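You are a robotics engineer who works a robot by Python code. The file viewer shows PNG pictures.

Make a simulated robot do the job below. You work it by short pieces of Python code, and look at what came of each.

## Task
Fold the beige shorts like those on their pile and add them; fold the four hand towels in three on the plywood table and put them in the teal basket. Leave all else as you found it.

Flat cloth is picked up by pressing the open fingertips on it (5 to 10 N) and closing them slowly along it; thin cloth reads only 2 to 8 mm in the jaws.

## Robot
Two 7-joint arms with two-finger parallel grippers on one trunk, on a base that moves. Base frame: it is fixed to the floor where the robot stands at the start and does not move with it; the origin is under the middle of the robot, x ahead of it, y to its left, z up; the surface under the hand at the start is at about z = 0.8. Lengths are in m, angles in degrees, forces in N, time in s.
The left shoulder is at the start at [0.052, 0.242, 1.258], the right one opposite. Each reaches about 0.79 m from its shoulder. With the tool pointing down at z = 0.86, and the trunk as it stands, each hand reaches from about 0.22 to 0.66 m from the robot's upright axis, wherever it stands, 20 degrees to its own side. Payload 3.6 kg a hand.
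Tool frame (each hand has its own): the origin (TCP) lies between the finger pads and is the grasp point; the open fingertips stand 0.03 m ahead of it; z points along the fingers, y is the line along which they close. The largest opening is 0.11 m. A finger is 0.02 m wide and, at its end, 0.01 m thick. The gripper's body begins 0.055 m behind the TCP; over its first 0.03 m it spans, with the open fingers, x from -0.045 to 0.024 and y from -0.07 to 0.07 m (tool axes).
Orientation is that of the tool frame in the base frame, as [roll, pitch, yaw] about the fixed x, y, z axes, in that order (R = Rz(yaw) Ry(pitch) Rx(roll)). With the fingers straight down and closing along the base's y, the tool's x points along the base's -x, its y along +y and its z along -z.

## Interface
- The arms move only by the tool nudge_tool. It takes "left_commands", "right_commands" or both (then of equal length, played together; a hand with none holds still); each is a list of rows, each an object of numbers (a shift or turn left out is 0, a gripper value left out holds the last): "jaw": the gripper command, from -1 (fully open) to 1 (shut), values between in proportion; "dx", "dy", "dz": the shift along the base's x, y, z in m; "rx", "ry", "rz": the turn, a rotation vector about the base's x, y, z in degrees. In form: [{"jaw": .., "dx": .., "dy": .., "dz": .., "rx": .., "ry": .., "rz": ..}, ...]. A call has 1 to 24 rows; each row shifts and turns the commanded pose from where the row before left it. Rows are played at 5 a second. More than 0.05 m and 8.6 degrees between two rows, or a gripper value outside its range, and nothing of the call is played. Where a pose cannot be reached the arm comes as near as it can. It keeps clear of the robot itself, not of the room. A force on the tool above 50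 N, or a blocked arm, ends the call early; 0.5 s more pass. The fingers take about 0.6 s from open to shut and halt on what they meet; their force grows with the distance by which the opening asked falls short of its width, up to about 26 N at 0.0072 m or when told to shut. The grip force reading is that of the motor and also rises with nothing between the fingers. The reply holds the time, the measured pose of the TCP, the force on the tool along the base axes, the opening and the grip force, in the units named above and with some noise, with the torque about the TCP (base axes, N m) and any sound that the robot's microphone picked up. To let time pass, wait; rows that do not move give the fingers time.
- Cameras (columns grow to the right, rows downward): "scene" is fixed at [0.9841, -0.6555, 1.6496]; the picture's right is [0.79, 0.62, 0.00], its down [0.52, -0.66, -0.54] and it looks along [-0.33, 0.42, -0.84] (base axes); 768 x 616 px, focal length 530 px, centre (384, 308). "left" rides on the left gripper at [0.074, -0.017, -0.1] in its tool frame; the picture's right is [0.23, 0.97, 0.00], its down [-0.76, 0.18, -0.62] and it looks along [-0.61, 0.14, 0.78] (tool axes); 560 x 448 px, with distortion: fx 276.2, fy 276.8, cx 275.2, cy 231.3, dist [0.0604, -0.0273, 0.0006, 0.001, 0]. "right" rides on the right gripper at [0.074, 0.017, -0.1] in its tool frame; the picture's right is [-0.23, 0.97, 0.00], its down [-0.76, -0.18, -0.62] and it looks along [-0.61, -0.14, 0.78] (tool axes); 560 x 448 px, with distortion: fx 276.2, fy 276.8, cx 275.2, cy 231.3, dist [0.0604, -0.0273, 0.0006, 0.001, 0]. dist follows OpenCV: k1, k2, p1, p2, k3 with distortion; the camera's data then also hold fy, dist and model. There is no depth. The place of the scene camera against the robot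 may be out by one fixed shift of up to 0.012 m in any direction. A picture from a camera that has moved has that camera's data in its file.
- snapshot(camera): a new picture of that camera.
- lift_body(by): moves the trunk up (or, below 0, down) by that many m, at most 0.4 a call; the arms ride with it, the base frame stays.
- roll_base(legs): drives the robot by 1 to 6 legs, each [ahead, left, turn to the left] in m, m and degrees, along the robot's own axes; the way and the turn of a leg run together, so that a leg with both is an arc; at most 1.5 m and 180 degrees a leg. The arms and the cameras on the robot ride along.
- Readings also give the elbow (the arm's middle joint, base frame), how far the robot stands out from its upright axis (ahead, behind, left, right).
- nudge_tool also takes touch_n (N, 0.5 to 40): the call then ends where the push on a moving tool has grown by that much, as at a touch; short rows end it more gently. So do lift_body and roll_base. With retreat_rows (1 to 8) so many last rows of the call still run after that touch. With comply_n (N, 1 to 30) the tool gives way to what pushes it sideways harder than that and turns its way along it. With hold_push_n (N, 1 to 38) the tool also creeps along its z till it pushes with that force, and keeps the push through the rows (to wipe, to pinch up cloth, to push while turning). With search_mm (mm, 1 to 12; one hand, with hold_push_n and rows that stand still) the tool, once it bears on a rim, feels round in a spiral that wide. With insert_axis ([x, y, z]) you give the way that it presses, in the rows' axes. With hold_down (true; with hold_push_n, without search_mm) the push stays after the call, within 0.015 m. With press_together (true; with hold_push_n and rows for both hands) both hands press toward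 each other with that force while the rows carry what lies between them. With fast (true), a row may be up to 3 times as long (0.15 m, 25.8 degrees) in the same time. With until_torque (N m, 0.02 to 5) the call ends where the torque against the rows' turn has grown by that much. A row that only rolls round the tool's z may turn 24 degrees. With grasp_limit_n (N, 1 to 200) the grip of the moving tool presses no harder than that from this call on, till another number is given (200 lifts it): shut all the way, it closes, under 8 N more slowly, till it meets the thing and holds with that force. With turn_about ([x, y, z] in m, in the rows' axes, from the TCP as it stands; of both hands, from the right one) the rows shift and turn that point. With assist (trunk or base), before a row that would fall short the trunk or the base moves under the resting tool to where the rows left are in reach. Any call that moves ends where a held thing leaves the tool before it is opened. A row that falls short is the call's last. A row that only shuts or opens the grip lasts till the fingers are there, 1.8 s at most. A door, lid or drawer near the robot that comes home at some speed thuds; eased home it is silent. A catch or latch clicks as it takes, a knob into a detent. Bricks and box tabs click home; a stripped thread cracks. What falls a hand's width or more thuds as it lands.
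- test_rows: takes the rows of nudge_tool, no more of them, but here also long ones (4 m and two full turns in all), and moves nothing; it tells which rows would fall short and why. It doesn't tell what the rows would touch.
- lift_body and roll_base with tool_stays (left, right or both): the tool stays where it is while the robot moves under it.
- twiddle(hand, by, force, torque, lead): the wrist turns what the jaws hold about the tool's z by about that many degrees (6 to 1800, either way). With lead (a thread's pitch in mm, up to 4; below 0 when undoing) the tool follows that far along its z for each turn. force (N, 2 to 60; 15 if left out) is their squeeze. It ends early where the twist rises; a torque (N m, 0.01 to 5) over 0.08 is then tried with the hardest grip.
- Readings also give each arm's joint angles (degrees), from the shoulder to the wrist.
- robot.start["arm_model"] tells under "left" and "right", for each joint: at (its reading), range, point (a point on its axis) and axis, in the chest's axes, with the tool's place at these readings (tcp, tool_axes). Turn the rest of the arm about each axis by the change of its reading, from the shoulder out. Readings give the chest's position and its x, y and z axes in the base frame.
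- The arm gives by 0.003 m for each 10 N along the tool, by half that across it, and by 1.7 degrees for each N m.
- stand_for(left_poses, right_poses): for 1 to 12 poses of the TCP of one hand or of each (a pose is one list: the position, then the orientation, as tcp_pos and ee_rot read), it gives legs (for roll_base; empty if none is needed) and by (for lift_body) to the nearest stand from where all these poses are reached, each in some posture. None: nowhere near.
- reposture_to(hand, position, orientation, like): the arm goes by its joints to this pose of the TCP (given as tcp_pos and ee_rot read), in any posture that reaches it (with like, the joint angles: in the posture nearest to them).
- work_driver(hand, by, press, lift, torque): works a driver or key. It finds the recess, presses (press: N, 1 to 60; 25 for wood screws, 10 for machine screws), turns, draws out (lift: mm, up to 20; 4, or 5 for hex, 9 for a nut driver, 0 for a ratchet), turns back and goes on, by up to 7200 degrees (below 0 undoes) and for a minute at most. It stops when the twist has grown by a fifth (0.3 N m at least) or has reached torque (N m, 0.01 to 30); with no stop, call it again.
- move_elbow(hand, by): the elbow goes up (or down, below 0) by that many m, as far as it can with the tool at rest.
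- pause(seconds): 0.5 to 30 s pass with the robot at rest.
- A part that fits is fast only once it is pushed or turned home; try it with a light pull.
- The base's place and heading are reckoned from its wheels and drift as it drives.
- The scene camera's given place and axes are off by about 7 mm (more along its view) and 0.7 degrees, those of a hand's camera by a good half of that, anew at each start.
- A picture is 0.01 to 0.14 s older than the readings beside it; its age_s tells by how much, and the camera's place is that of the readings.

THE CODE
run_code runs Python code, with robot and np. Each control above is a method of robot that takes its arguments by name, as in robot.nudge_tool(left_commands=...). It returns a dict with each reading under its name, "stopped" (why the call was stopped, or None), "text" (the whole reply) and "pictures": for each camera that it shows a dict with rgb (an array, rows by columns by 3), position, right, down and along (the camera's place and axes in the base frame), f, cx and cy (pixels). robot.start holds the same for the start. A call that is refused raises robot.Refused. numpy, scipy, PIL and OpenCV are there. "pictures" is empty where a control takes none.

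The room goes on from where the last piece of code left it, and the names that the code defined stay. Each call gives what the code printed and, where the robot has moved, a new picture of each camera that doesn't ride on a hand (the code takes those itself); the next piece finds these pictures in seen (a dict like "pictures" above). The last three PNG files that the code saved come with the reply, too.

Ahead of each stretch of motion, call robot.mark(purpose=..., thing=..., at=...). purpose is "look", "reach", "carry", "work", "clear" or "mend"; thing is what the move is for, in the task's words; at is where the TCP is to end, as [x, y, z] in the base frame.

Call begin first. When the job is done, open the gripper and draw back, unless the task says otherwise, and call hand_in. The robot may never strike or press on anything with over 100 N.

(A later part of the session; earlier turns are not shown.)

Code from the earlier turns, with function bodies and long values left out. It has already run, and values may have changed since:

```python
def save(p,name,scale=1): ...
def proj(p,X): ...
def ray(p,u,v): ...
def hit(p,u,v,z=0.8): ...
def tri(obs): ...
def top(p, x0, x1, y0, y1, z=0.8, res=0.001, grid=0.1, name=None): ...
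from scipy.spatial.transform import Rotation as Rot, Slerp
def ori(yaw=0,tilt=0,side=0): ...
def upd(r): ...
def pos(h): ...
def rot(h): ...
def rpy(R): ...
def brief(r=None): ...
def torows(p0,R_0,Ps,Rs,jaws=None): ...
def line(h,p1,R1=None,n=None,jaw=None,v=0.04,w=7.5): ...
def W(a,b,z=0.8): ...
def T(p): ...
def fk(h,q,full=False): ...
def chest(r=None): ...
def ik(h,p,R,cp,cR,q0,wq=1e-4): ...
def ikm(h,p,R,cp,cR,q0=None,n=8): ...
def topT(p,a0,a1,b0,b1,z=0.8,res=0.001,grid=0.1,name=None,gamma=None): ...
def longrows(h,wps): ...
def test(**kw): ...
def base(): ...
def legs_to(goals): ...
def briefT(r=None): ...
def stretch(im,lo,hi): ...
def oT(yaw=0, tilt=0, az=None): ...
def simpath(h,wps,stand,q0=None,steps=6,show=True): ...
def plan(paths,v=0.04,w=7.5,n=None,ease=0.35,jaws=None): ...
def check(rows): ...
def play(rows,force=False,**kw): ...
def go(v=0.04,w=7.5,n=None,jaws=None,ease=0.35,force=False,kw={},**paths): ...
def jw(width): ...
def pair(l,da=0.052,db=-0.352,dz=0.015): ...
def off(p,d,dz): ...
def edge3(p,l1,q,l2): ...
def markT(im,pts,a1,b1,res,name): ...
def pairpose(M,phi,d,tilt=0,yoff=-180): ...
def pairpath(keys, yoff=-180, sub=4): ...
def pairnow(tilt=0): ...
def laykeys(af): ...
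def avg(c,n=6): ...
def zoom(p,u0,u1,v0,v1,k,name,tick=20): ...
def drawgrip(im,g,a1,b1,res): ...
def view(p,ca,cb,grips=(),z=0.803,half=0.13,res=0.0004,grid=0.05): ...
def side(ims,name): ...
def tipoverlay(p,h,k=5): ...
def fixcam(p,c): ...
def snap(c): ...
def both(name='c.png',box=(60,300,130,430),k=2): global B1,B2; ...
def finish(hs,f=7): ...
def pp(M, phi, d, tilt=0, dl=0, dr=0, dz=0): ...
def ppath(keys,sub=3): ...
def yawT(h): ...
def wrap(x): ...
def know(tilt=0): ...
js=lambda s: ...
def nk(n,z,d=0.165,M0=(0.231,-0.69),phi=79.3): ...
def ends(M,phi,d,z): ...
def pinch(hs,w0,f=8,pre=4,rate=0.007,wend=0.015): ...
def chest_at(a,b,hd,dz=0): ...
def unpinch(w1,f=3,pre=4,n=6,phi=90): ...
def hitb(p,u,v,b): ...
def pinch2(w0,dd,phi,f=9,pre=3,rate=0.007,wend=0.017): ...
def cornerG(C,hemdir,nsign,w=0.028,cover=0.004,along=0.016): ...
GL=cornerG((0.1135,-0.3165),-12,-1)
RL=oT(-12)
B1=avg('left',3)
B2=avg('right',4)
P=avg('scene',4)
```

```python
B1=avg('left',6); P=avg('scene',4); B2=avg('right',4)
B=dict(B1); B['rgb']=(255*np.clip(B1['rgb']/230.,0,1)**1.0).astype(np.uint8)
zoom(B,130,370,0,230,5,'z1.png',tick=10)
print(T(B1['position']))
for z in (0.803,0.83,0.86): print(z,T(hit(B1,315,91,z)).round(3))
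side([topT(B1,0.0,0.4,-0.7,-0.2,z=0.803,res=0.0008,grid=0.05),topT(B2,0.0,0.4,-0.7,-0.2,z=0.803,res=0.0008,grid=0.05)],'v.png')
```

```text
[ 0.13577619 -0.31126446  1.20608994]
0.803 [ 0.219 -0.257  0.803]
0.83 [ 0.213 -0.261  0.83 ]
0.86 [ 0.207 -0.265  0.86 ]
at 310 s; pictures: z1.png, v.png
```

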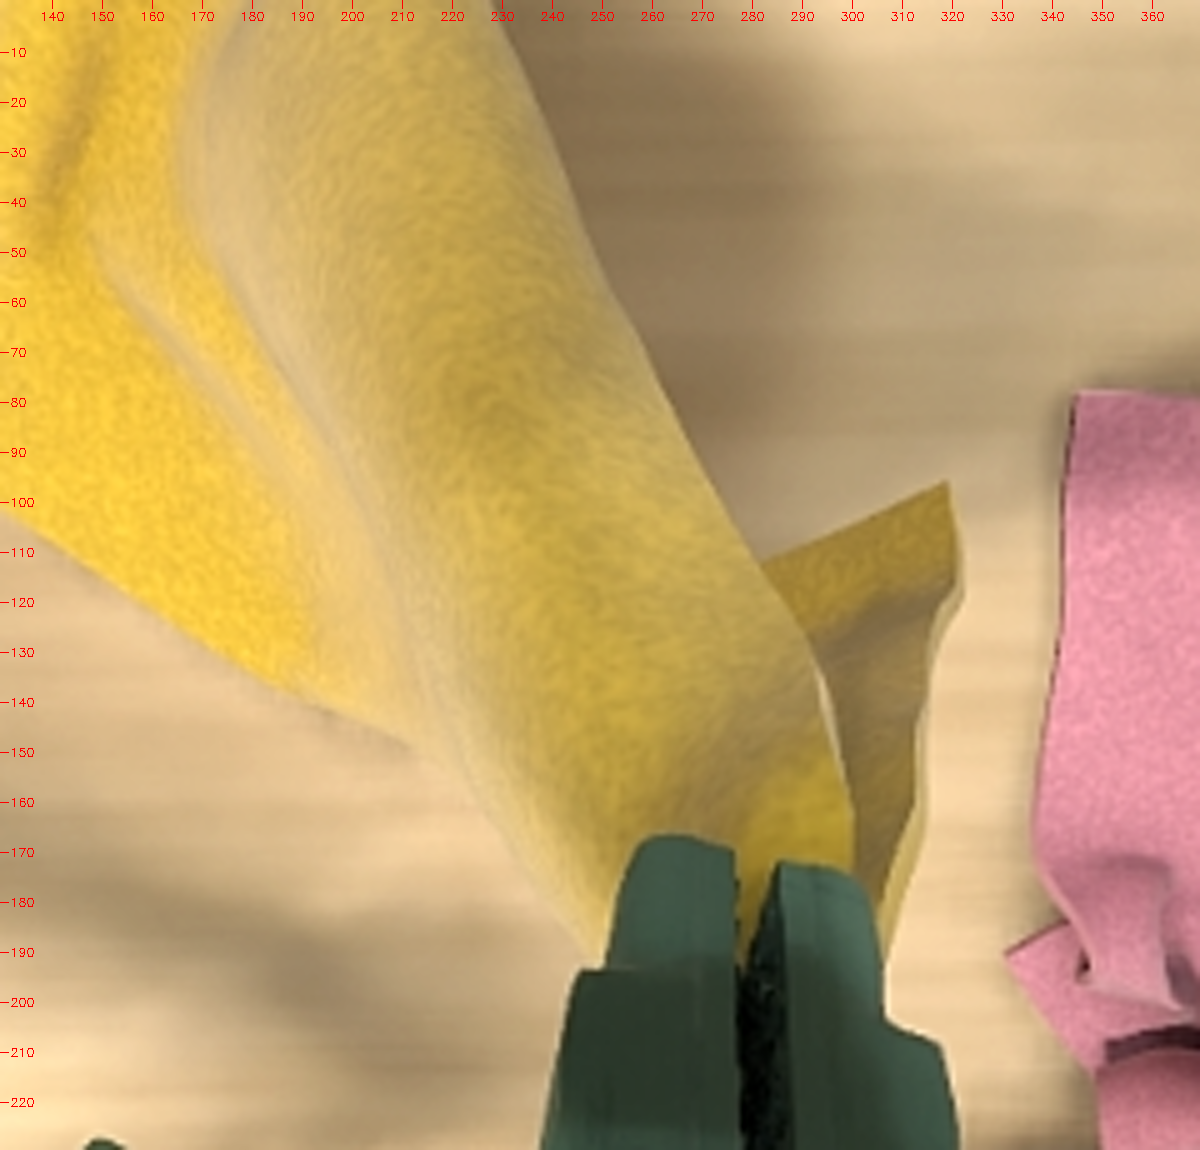

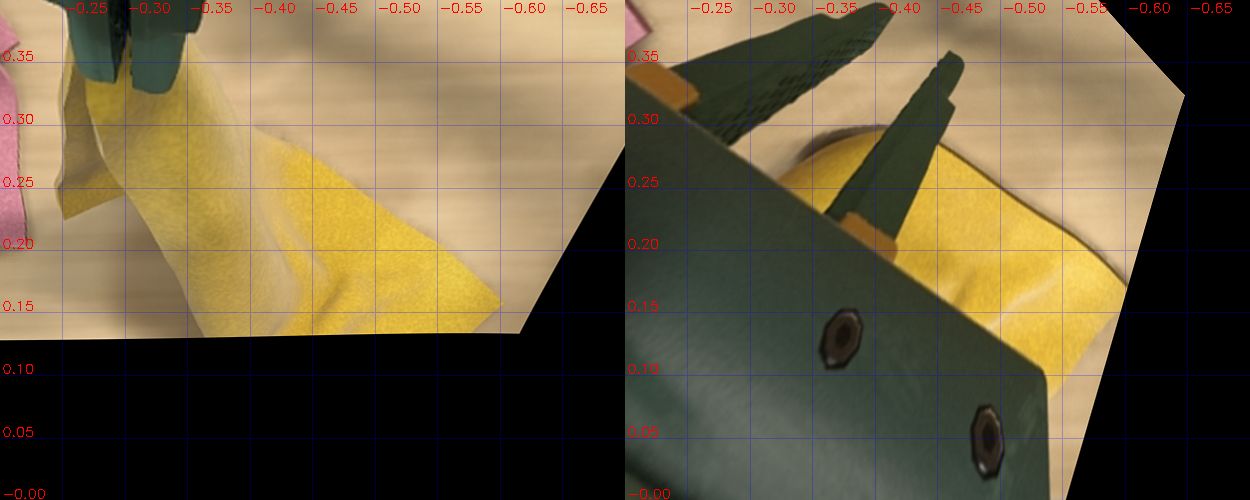

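```python
robot.mark(purpose='mend',thing='yellow hand towel',at=[float(x) for x in W(0.045,-0.355,0.925)])
r=go(v=0.022,left=[(W(0.16,-0.33,1.085),oT(-8)),(W(0.095,-0.348,1.02),oT(0)),(W(0.045,-0.355,0.925),oT(5))],
     right=[(W(0.385,-0.44,0.93),oT(-207)),(W(0.35,-0.39,0.925),oT(-195)),(W(0.30,-0.34,0.915),oT(-180))]); briefT()
B1=avg('left',3);B2=avg('right',4); P=avg('scene',4)
side([B1['rgb'],B2['rgb']],'c.png')
side([view(B2,0.2,-0.33,z=0.803,half=0.12,res=0.0003),view(B1,0.2,-0.33,z=0.803,half=0.12,res=0.0003)],'v.png')
```

```text
Traceback (most recent call last):
  File "code128", line 2, in <module>
    r=go(v=0.022,left=[(W(0.16,-0.33,1.085),oT(-8)),(W(0.095,-0.348,1.02),oT(0)),(W(0.045,-0.355,0.925),oT(5))],
  File "code15", line 50, in go
    return play(plan(paths,v,w,n,ease,jaws),force=force,**kw)
  File "code15", line 43, in play
    if 'every row is in reach' not in t: raise RuntimeError(t)
                                         ^^^^^^^^^^^^^^^^^^^^^
RuntimeError: left hand would fall short: row 12, 13 (row 12: the arm would meet the robot's body; short by 0.006 m and 0.0 degrees; the last pose is in reach with the trunk moved by 0.05 m; with assist the robot looks for a place from which the rows are in reach)
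at 310 s; pictures: scene
```

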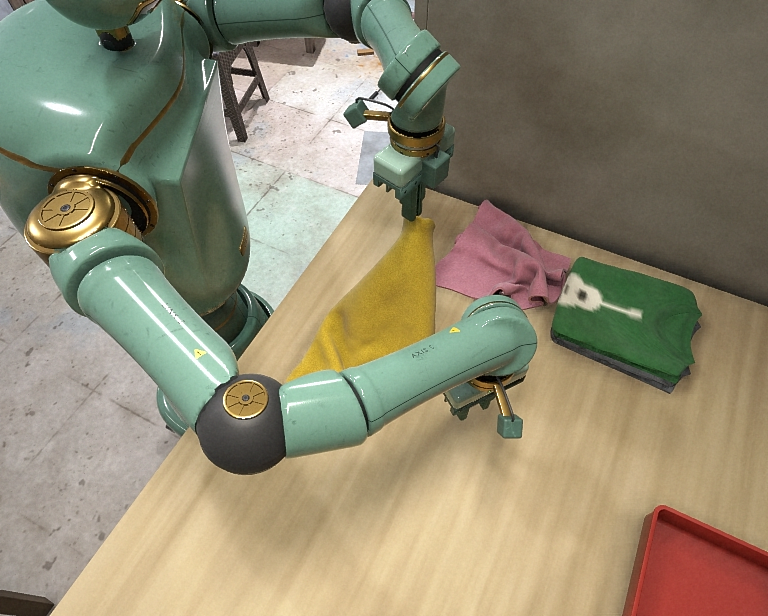

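```python
r=go(v=0.022,left=[(W(0.165,-0.33,1.085),oT(-8)),(W(0.105,-0.346,1.02),oT(-3)),(W(0.062,-0.35,0.93),oT(0))],
     right=[(W(0.385,-0.44,0.93),oT(-207)),(W(0.35,-0.39,0.925),oT(-195)),(W(0.305,-0.34,0.915),oT(-180))]); briefT()
B1=avg('left',3);B2=avg('right',4); P=avg('scene',4)
side([B1['rgb'],B2['rgb']],'c.png')
side([view(B2,0.2,-0.33,z=0.803,half=0.12,res=0.0003),view(B1,0.2,-0.33,z=0.803,half=0.12,res=0.0003)],'v.png')
```

```text
t 312.8 stopped None baseT [-0.245 -0.434] 28.0 chestz 1.179
  left [ 0.062  -0.3495  0.9292] [-179.9, 0.0, -169.0] F [0.4, -0.1, -0.3] w 0.0029 g 26.7 elb [-0.01 -0.07  1.13] q [  91.   -0.  -94.  110.  115. -108.  117.]
  right [ 0.3052 -0.3402  0.9141] [-180.0, 0.1, 11.3] F [-0.1, -0.5, -0.2] w 0.0277 g 0.0 elb [ 0.25 -0.62  1.17] q [ 100.   34. -104.   91. -117.   91.   57.]
at 313 s; pictures: scene, c.png, v.png
```

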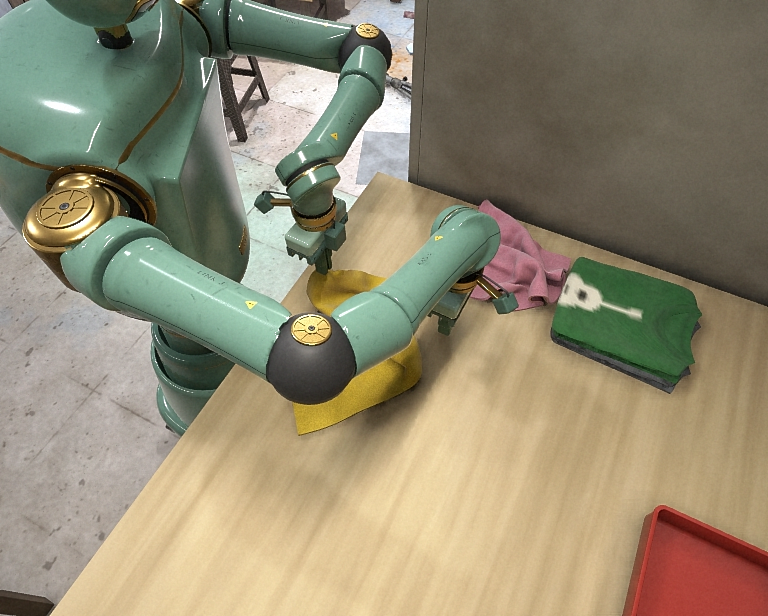

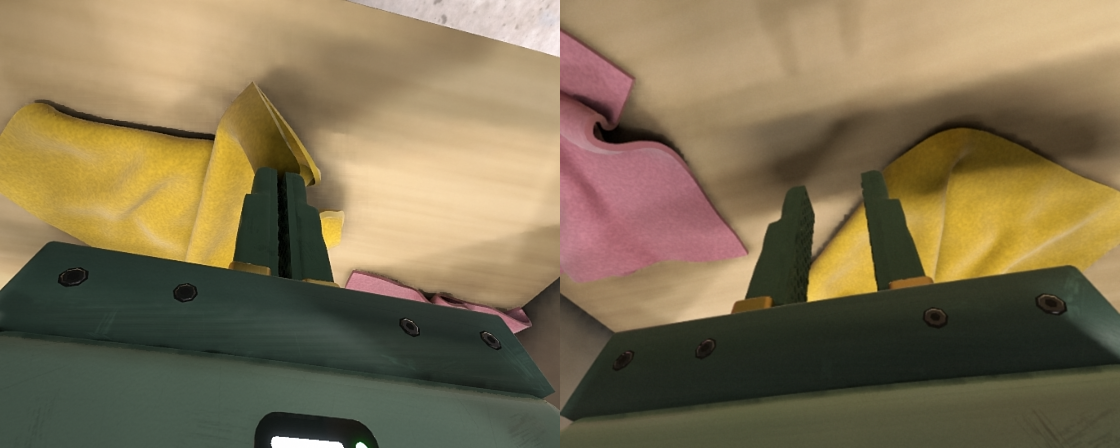

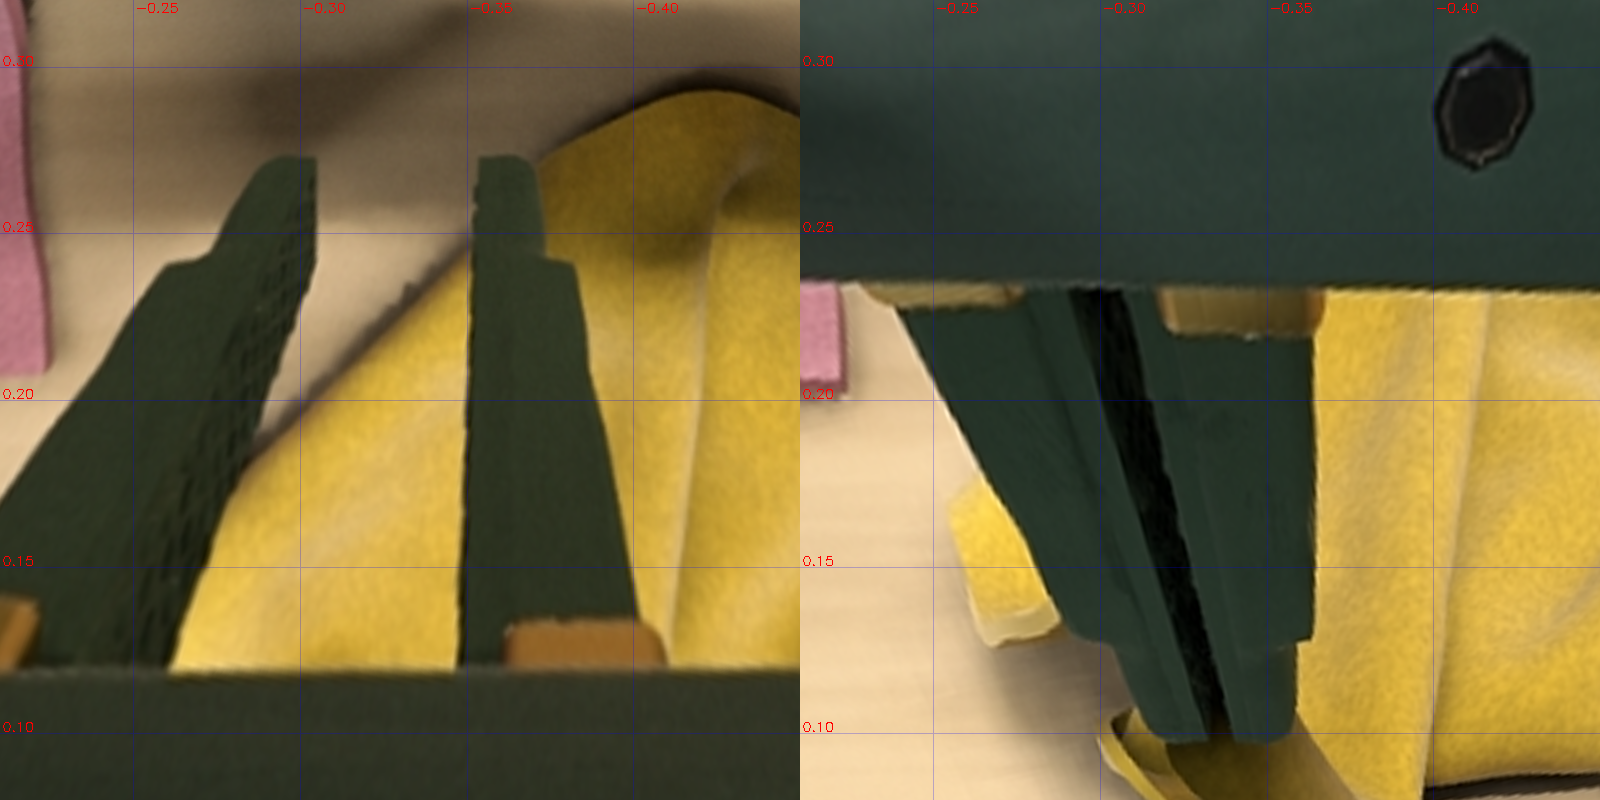

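```python
topT(P,-0.05,0.4,-0.72,-0.22,z=0.803,res=0.0006,grid=0.05,name='top.png')
Y2=T(hit(P,298,435,0.803))[:2]-[0.02,-0.013]; print(Y2)
robot.mark(purpose='mend',thing='yellow hand towel',at=[float(x) for x in W(*Y2,0.835)])
G=cornerG(Y2,150,-1); print(G)
r=go(v=0.035,right=[(W(0.25,-0.48,0.92),oT(-197)),(W(*G,0.872),oT(-210))]); briefT()
B2=avg('right',4); B1=avg('left',3)
side([view(B2,*G,[(*G,-210,0.028)],z=0.803,half=0.1,res=0.0003),view(B1,*G,[(*G,-210,0.028)],z=0.803,half=0.1,res=0.0003)],'v.png')
```

```text
[ 0.15673891 -0.60215606]
[ 0.1518825 -0.5785676]
t 315.3 stopped None baseT [-0.245 -0.434] 28.0 chestz 1.179
  left [ 0.0621 -0.3495  0.9297] [180.0, 0.0, -169.0] F [0.8, -0.2, -0.6] w 0.0029 g 25.8 elb [-0.01 -0.07  1.13] q [  91.   -0.  -94.  110.  116. -108.  117.]
  right [ 0.1514 -0.5777  0.8729] [-179.9, 0.0, -18.7] F [-0.4, -0.5, -0.1] w 0.0277 g 0.0 elb [ 0.14 -0.85  1.16] q [  89.   83. -110.  143. -141.   88.   97.]
at 315 s; pictures: scene, top.png, v.png
```

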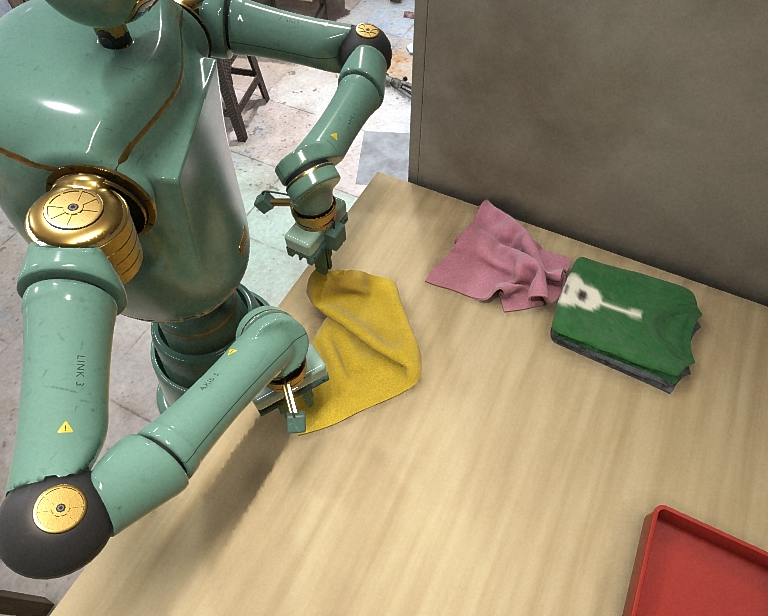

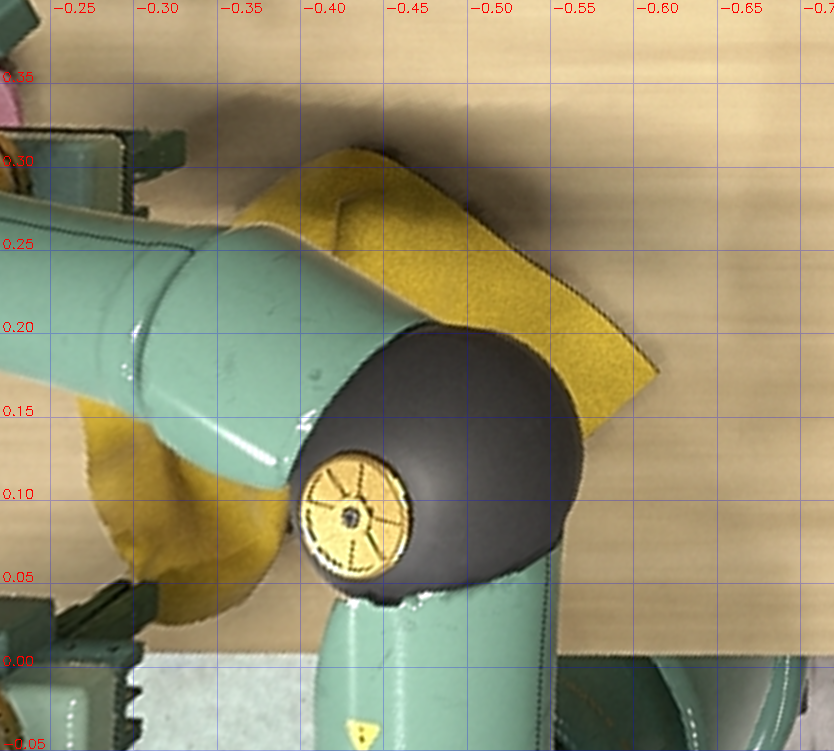

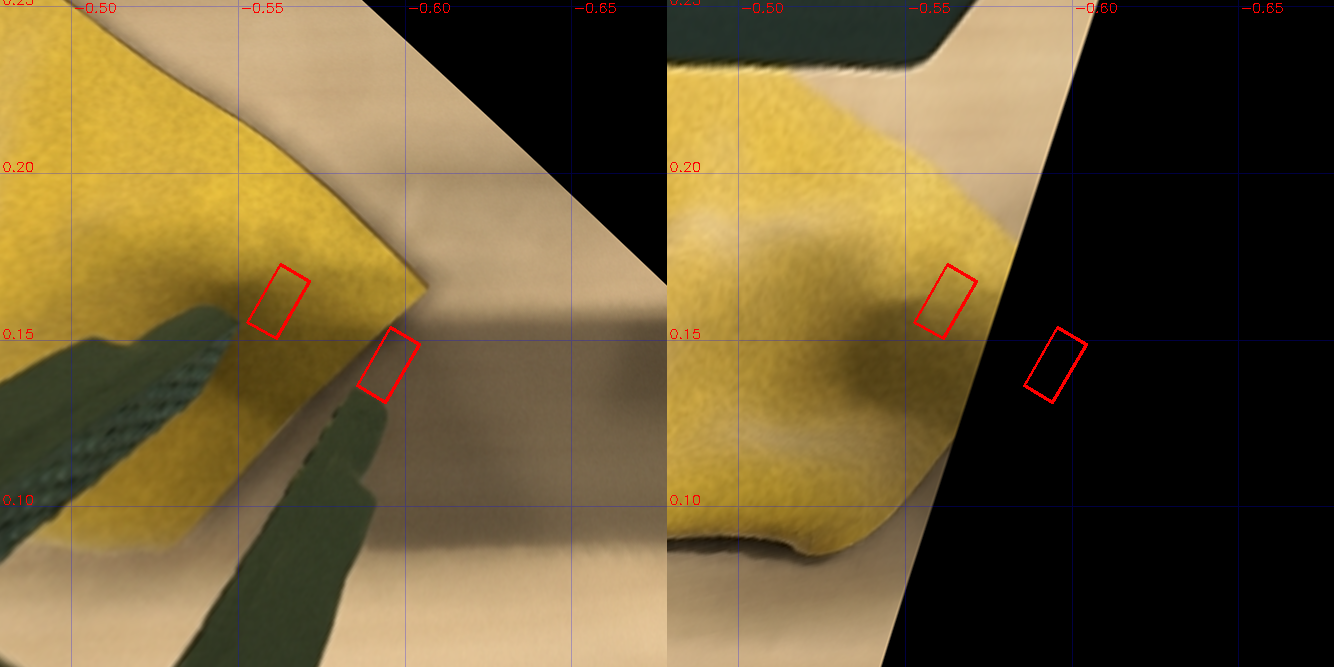

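```python
G=cornerG((0.1655,-0.607),132,-1,cover=0.005,along=0.017); RR=oT(-228); print(G)
r=go(v=0.015,right=[(W(*G,0.85),RR),(W(*G,0.837),RR)]); briefT()
def pinch3(hs,w0,f=8,pre=3,rate=0.0065,wend=0.014):
    n=max(1,int(np.ceil((w0-wend)/rate))); js=np.linspace(jw(w0),jw(wend),n+1)[1:]
    rows=[{'dz':0}]*pre+[{'jaw':float(j)} for j in js]+[{'jaw':1.0}]
    r=upd(robot.nudge_tool(**{h+'_commands':rows for h in hs},hold_push_n=f))
    if r['stopped']: print('STOP',r['stopped'])
    return r
r=pinch(['right'],0.028,pre=3); briefT()
B2=avg('right',3); zoom(B2,180,380,110,270,4,'z2.png')
```

```text
[ 0.16824453 -0.58165306]
t 316.4 stopped None baseT [-0.245 -0.434] 28.0 chestz 1.179
  left [ 0.0621 -0.3496  0.9297] [180.0, 0.0, -169.0] F [0.6, -0.6, -0.5] w 0.0029 g 25.1 elb [-0.01 -0.07  1.13] q [  91.   -0.  -94.  110.  116. -108.  117.]
  right [ 0.1686 -0.5825  0.8368] [180.0, 0.1, -37.1] F [-0.3, -0.7, 0.1] w 0.0277 g 0.1 elb [ 0.14 -0.85  1.15] q [  83.   81. -110.  136. -142.   81.  115.]
t 322.7 stopped None baseT [-0.245 -0.434] 28.0 chestz 1.179
  left [ 0.0617 -0.3498  0.9299] [-179.9, 0.0, -169.0] F [0.4, -0.3, -0.5] w 0.0029 g 25.8 elb [-0.01 -0.07  1.13] q [  91.   -0.  -94.  110.  116. -108.  117.]
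  right [ 0.1682 -0.5822  0.832 ] [180.0, 0.1, -37.0] F [0.9, -0.9, 7.8] w 0.0072 g 3.2 elb [ 0.14 -0.84  1.14] q [  82.   80. -110.  136. -142.   80.  116.]
at 323 s; pictures: scene, z2.png
```

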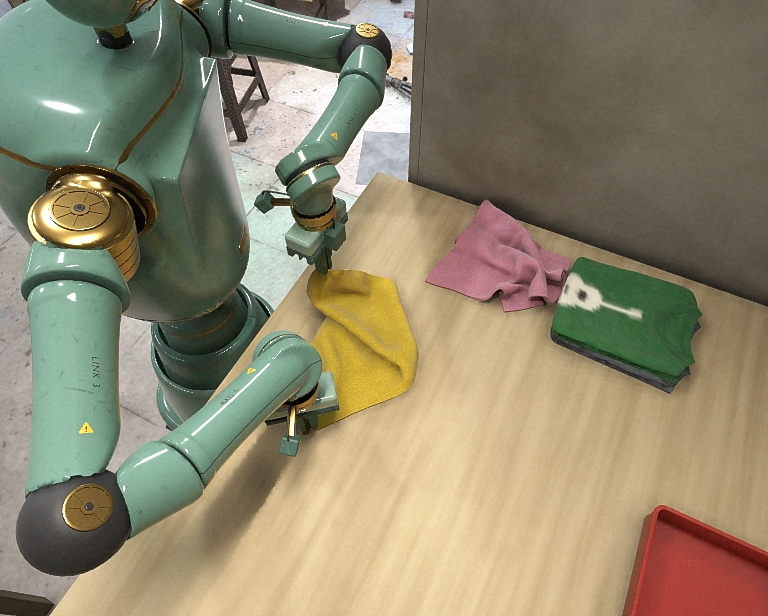

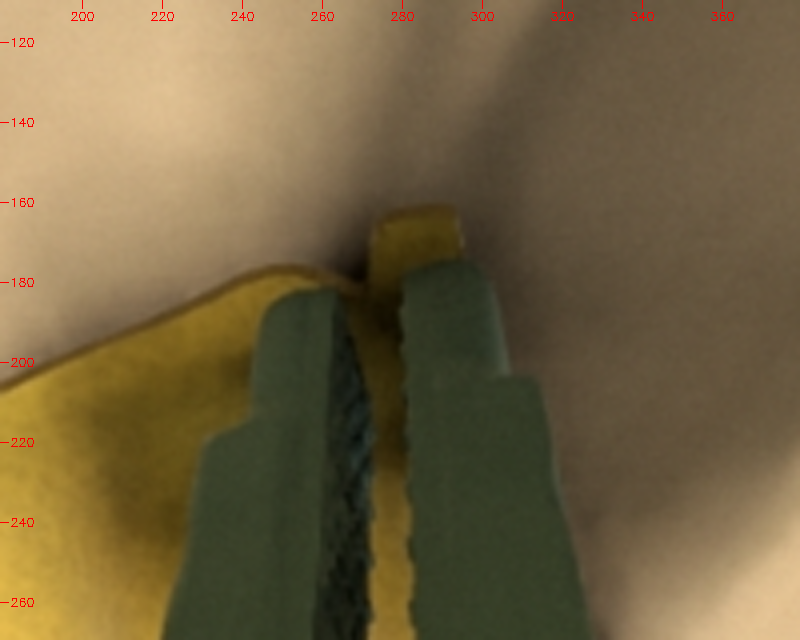

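```python
robot.mark(purpose='mend',thing='yellow hand towel',at=[float(x) for x in W(0.445,-0.586,1.085)])
r=go(v=0.035,jaws={'right':1.0},left=[(W(0.075,-0.335,0.95),oT(-3)),(W(0.16,-0.27,1.04),oT(-12,6,28)),(W(0.255,-0.23,1.085),oT(-20,12,28))],
   right=[(W(0.178,-0.585,0.88),RR),(W(0.31,-0.61,1.02),oT(-218,6,28)),(W(0.443,-0.585,1.085),oT(-210,12,28))]); briefT()
B1=avg('left',3);B2=avg('right',3); P=avg('scene',3)
side([B1['rgb'],B2['rgb']],'c.png')
zoom(P,340,640,170,470,3,'z.png')
```

```text
STOP stopped in row 3 (right hand): the held thing left the tool; the commanded pose is now the measured one
t 323.6 stopped stopped in row 3 (right hand): the held thing left the tool; the commanded pose is now the measured one baseT [-0.245 -0.434] 28.0 chestz 1.179
  left [ 0.0781 -0.3329  0.9538] [179.8, 0.5, -171.9] F [0.7, -0.3, -0.4] w 0.0029 g 25.6 elb [-0.01 -0.06  1.15] q [  94.    2.  -92.  108.  119. -110.  111.]
  right [ 0.1809 -0.5857  0.8832] [-179.6, -0.4, -36.1] F [-0.3, -0.5, 0.0] w 0.0 g 15.1 elb [ 0.13 -0.86  1.16] q [  88.   85. -104.  139. -137.   89.  106.]
at 324 s; pictures: scene, c.png, z.png
```

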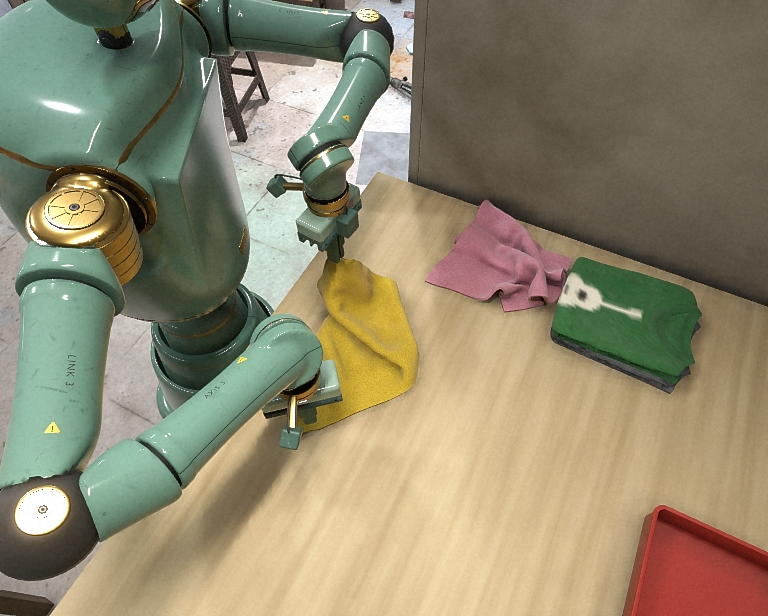

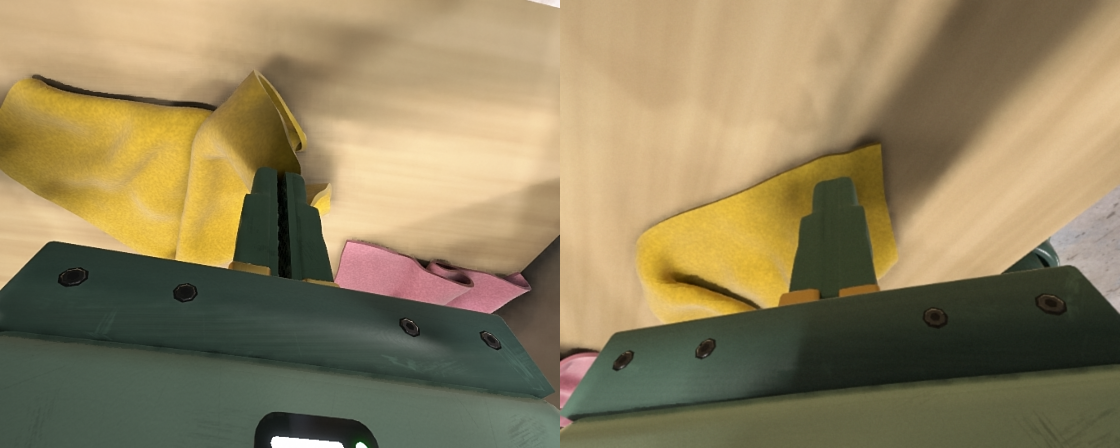

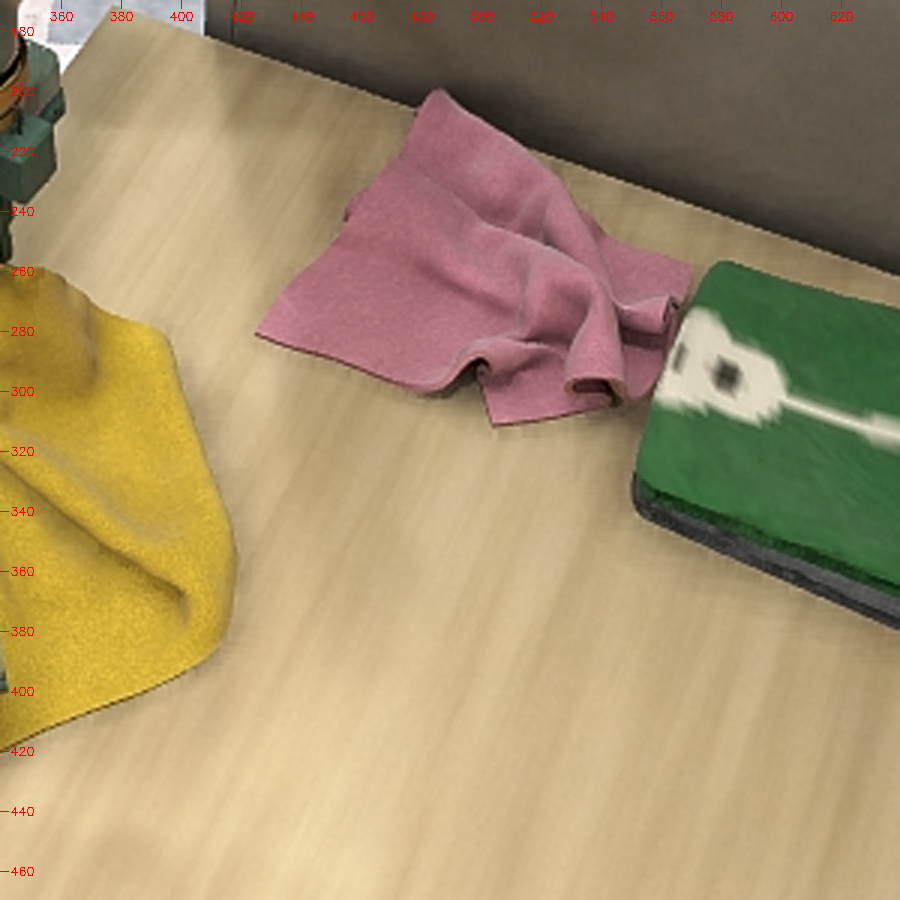

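```python
C=T(hit(B2,321,144,0.803))[:2]; E=T(hit(B2,334,235,0.803))[:2]; hd=np.degrees(np.arctan2(*(E-C)[::-1])); print(C,hd)
G=cornerG(C,hd,-1,w=0.042,cover=0.006,along=0.02); RR=oT(hd-360); print(G)
robot.mark(purpose='mend',thing='yellow hand towel',at=[float(x) for x in W(*G,0.834)])
r=go(v=0.012,n=6,jaws={'right':jw(0.042)},right=[(W(*G,0.858),RR),(W(*G,0.837),RR)]); briefT()
B2=avg('right',3); side([view(B2,*G,[(*G,hd,0.042)],z=0.803,half=0.08,res=0.0003)],'v.png')
r=pinch(['right'],0.042,pre=3); briefT()
B2=avg('right',3); zoom(B2,180,380,110,270,4,'z2.png')
```

```text
[ 0.16082363 -0.60766322] 133.3306183158241
[ 0.16673945 -0.5745875 ]
t 325.4 stopped None baseT [-0.245 -0.434] 28.0 chestz 1.179
  left [ 0.0786 -0.3327  0.9539] [179.7, 0.4, -171.8] F [0.5, -0.2, -0.1] w 0.0029 g 26.2 elb [-0.01 -0.06  1.15] q [  94.    2.  -92.  108.  120. -110.  111.]
  right [ 0.1674 -0.5746  0.8368] [179.9, 0.2, -35.6] F [-0.4, -0.4, 0.1] w 0.042 g 0.0 elb [ 0.15 -0.84  1.14] q [  81.   79. -107.  136. -142.   82.  114.]
t 332.8 stopped None baseT [-0.245 -0.434] 28.0 chestz 1.179
  left [ 0.0783 -0.3327  0.954 ] [179.7, 0.5, -171.9] F [0.7, 0.1, -0.1] w 0.0029 g 25.6 elb [-0.01 -0.06  1.15] q [  94.    2.  -92.  108.  120. -110.  111.]
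  right [ 0.1669 -0.5739  0.8317] [-179.8, -0.1, -35.4] F [0.8, -1.3, 9.8] w 0.0067 g 7.0 elb [ 0.15 -0.84  1.14] q [  80.   79. -107.  136. -144.   82.  115.]
at 333 s; pictures: scene, v.png, z2.png
```

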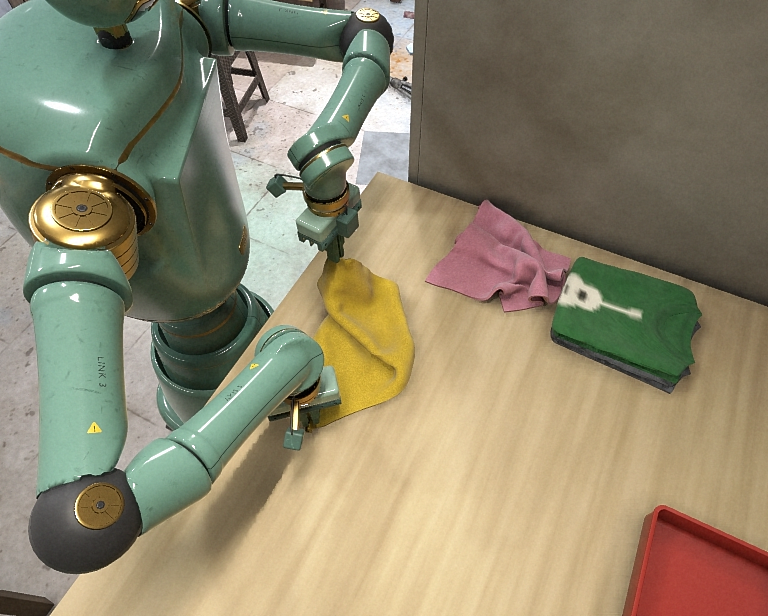

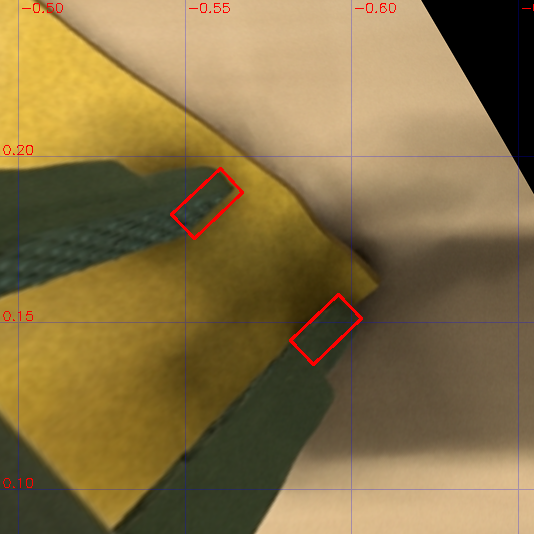

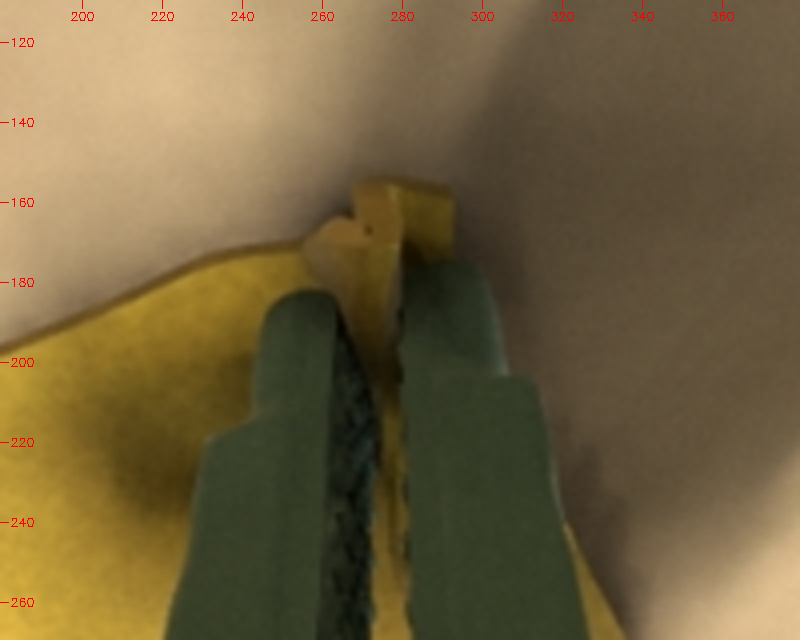

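```python
robot.mark(purpose='mend',thing='yellow hand towel',at=[float(x) for x in W(0.44,-0.58,1.085)])
r=go(v=0.032,ease=0.6,jaws={'right':1.0},left=[(W(0.085,-0.325,0.965),oT(-5)),(W(0.16,-0.27,1.04),oT(-12,6,28)),(W(0.255,-0.23,1.085),oT(-20,12,28))],
   right=[(W(0.172,-0.575,0.88),RR),(W(0.31,-0.60,1.02),oT(-218,6,28)),(W(0.439,-0.578,1.085),oT(-210,12,28))]); briefT()
B1=avg('left',3);B2=avg('right',3); P=avg('scene',3)
side([B1['rgb'],B2['rgb']],'c.png')
zoom(P,340,640,170,470,3,'z.png')
```

```text
t 336.2 stopped None baseT [-0.245 -0.434] 28.0 chestz 1.1796
  left [ 0.2549 -0.23    1.0852] [171.2, 8.2, 170.9] F [0.6, -0.6, -0.9] w 0.0029 g 25.4 elb [-0.   -0.07  1.2 ] q [ 102.   -2.  -76.   70.  120. -125.   66.]
  right [ 0.439  -0.5789  1.0821] [-170.2, -6.2, -19.2] F [-0.6, -0.3, -0.4] w 0.0059 g 5.8 elb [ 0.19 -0.79  1.21] q [ 110.   67.  -88.   86. -126.  111.   41.]
at 338 s; pictures: scene, c.png, z.png
```

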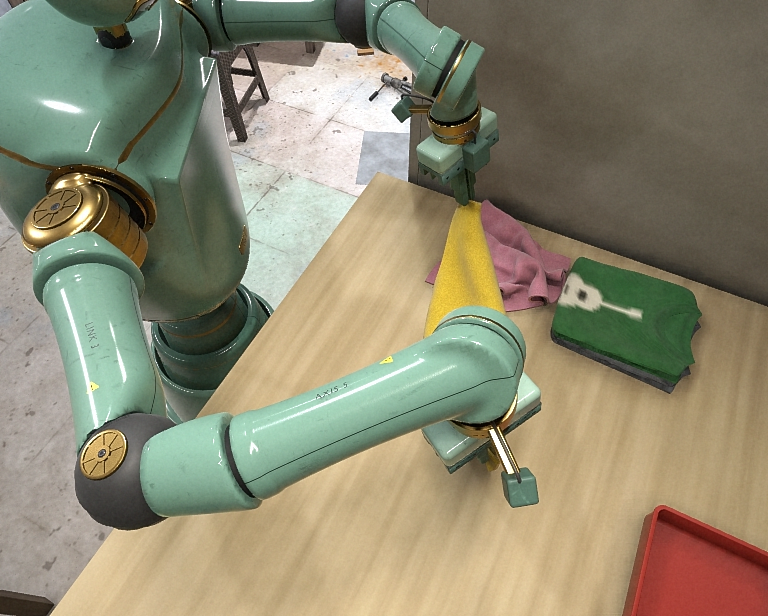

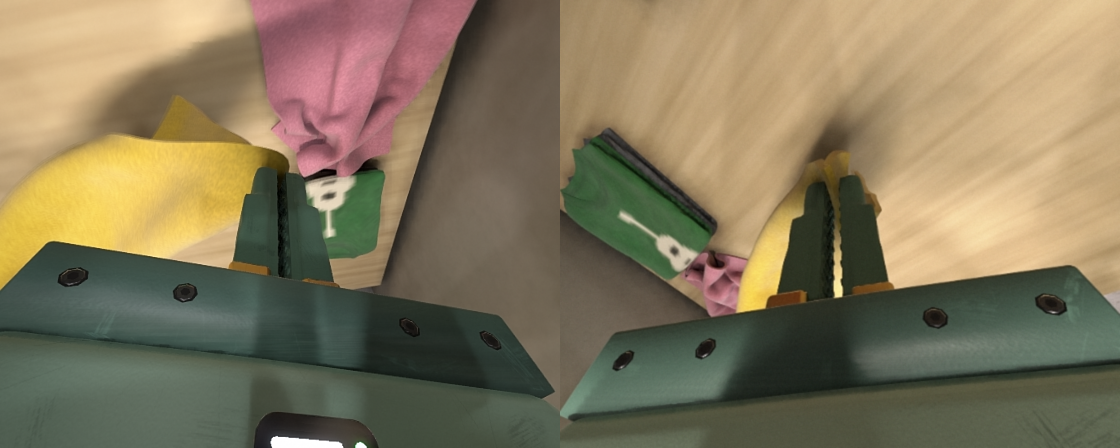

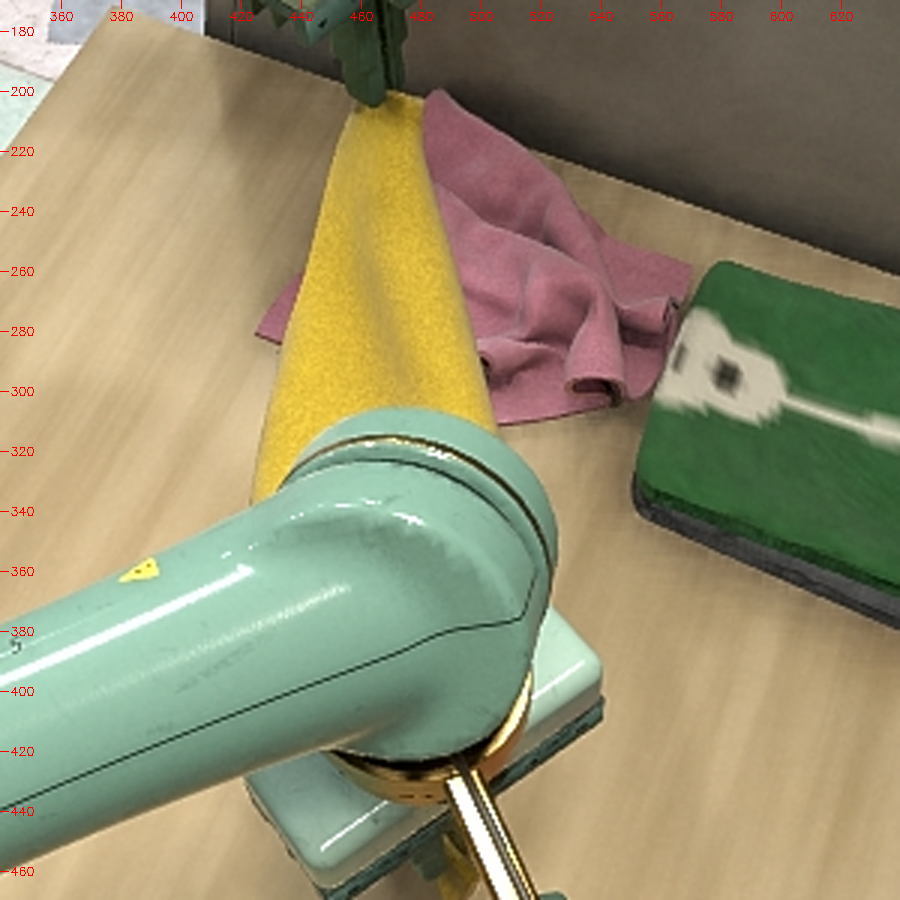

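```python
B1=avg('left',5); zoom(B1,0,330,60,290,4,'z1.png',tick=10)
tip=pos('left')+0.03*rot('left').as_matrix()[:,2]; print(T(tip),T(B1['position']))
for z in (0.803,0.82,0.84,0.86,0.88):
    X=hit(B1,177,95,z); d=T(X)-T(tip); print(z,T(X).round(3),np.linalg.norm(X-tip).round(3),'ahead',round(d[0]*0.883+d[1]*0.469,3))
```

```text
[ 0.26044096 -0.22714957  1.05585625] [ 0.16355778 -0.23075067  1.17126252]
0.803 [ 0.302 -0.324  0.803] 0.274 ahead -0.009
0.82 [ 0.296 -0.32   0.82 ] 0.256 ahead -0.013
0.84 [ 0.288 -0.315  0.84 ] 0.235 ahead -0.017
0.86 [ 0.281 -0.31   0.86 ] 0.214 ahead -0.021
0.88 [ 0.273 -0.305  0.88 ] 0.193 ahead -0.025
at 338 s; pictures: z1.png
```

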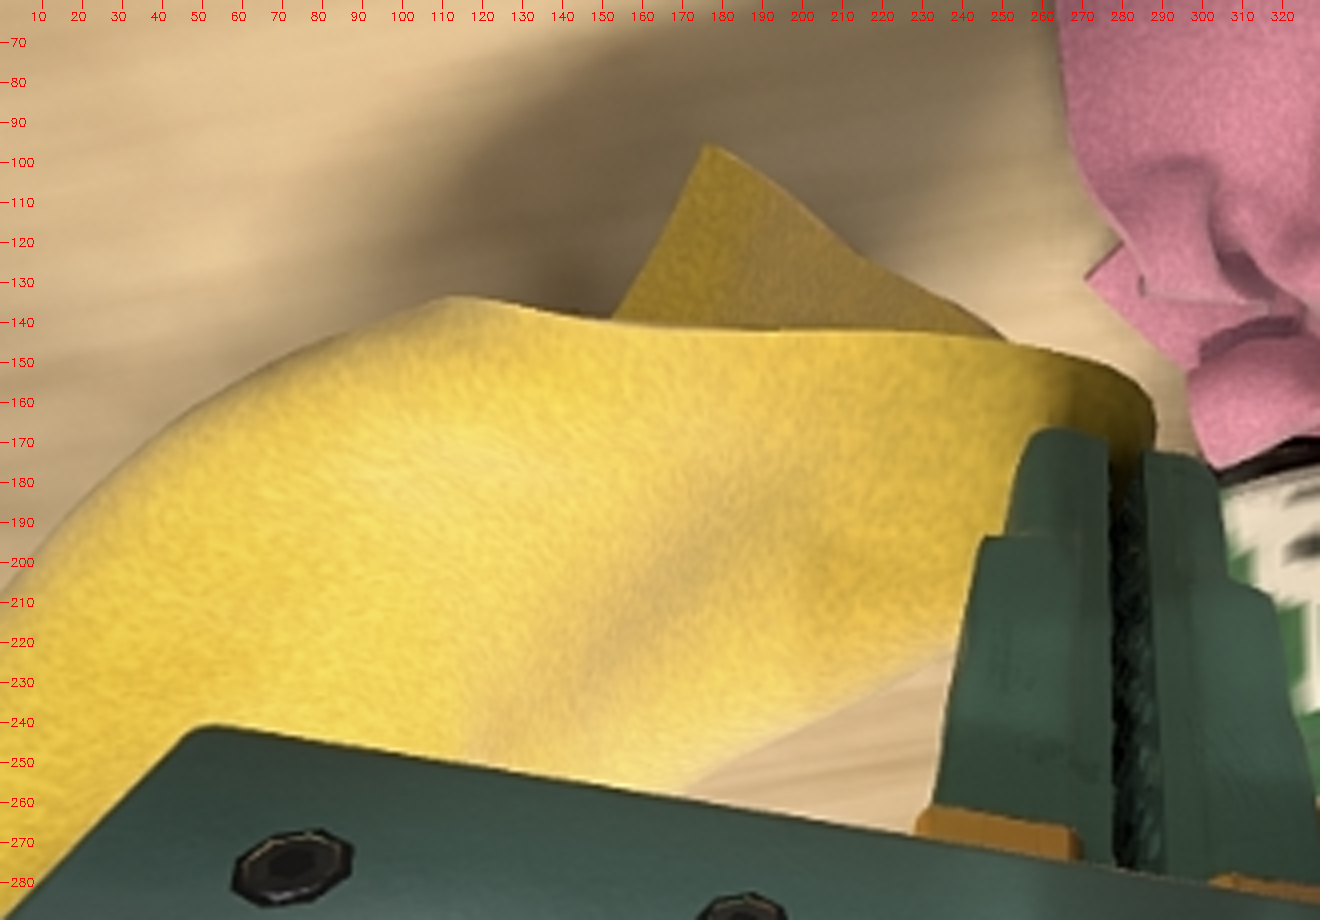

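```python
u=np.array([0.883,0.469]); L0=np.array([0.255,-0.23]); R0=np.array([0.439,-0.578])
robot.mark(purpose='mend',thing='yellow hand towel',at=[float(x) for x in W(*(R0-0.2*u),0.885)])
st=[(0.012,1.04,11),(0.075,1.012,7),(0.15,0.95,3),(0.2,0.885,0)]
r=go(v=0.022,left=[(W(*(L0-n*u),z),oT(-20,t,28)) for n,z,t in st],right=[(W(*(R0-n*u),z),oT(-210-10*n/0.2,t,28)) for n,z,t in st]); briefT()
B1=avg('left',3);B2=avg('right',3); P=avg('scene',4)
side([B1['rgb'],B2['rgb']],'c.png')
topT(P,0.0,0.55,-0.8,-0.2,z=0.803,res=0.0006,grid=0.05,name='top.png')
```

```text
Traceback (most recent call last):
  File "code136", line 4, in <module>
    r=go(v=0.022,left=[(W(*(L0-n*u),z),oT(-20,t,28)) for n,z,t in st],right=[(W(*(R0-n*u),z),oT(-210-10*n/0.2,t,28)) for n,z,t in st]); briefT()
                                       ~~^^^^^^^^^^
  File "code14", line 6, in oT
    return Rot.from_rotvec(ax*np.radians(tilt))*ori(TH+yaw)
                                                ~~~^^^^^^^^
  File "code4", line 5, in ori
    return Rot.from_euler('z',yaw,degrees=True)*Rot.from_euler('y',-tilt,degrees=True)*Rot.from_euler('x',side,degrees=True)*R0
           ~~~~~~~~~~~~~~~~~~~~~~~~~~~~~~~~~~~~~~~~~~~~~~~~~~~~~~~~~~~~~~~~~~~~~~~~~~~~~~~~~~~~~~~~~~~~~~~~~~~~~~~~~~~~~~~~~^~~
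TypeError: Argument 'other' has incorrect type (expected scipy.spatial.transform._rotation.Rotation, got numpy.ndarray)
at 338 s; pictures: none, as the robot has not moved
```

```python
R0=Rot.from_matrix(np.diag([-1.,1,-1]))
e=np.degrees((oT(-20,12,28)*rot('left').inv()).magnitude()); print(e); assert e<1.5
La=np.array([0.255,-0.23]); Ra=np.array([0.439,-0.578])
r=go(v=0.022,left=[(W(*(La-n*u),z),oT(-20,t,28)) for n,z,t in st],right=[(W(*(Ra-n*u),z),oT(-210-10*n/0.2,t,28)) for n,z,t in st]); briefT()
B1=avg('left',3);B2=avg('right',3); P=avg('scene',4)
side([B1['rgb'],B2['rgb']],'c.png')
topT(P,0.0,0.55,-0.8,-0.2,z=0.803,res=0.0006,grid=0.05,name='top.png')
```

```text
0.40502576251735845
t 340.9 stopped None baseT [-0.245 -0.434] 28.0 chestz 1.1782
  left [ 0.0788 -0.3236  0.8843] [179.8, -0.2, 171.1] F [0.4, -0.3, -0.2] w 0.0029 g 25.8 elb [-0.03 -0.05  1.07] q [  80.    4.  -92.  106.  108. -113.   91.]
  right [ 0.262  -0.6721  0.8848] [-179.6, 0.1, -28.8] F [-0.4, -0.5, -0.1] w 0.0059 g 4.7 elb [ 0.09 -0.89  1.17] q [  86.   94.  -98.  121. -125.   85.   72.]
at 341 s; pictures: scene, c.png, top.png
```

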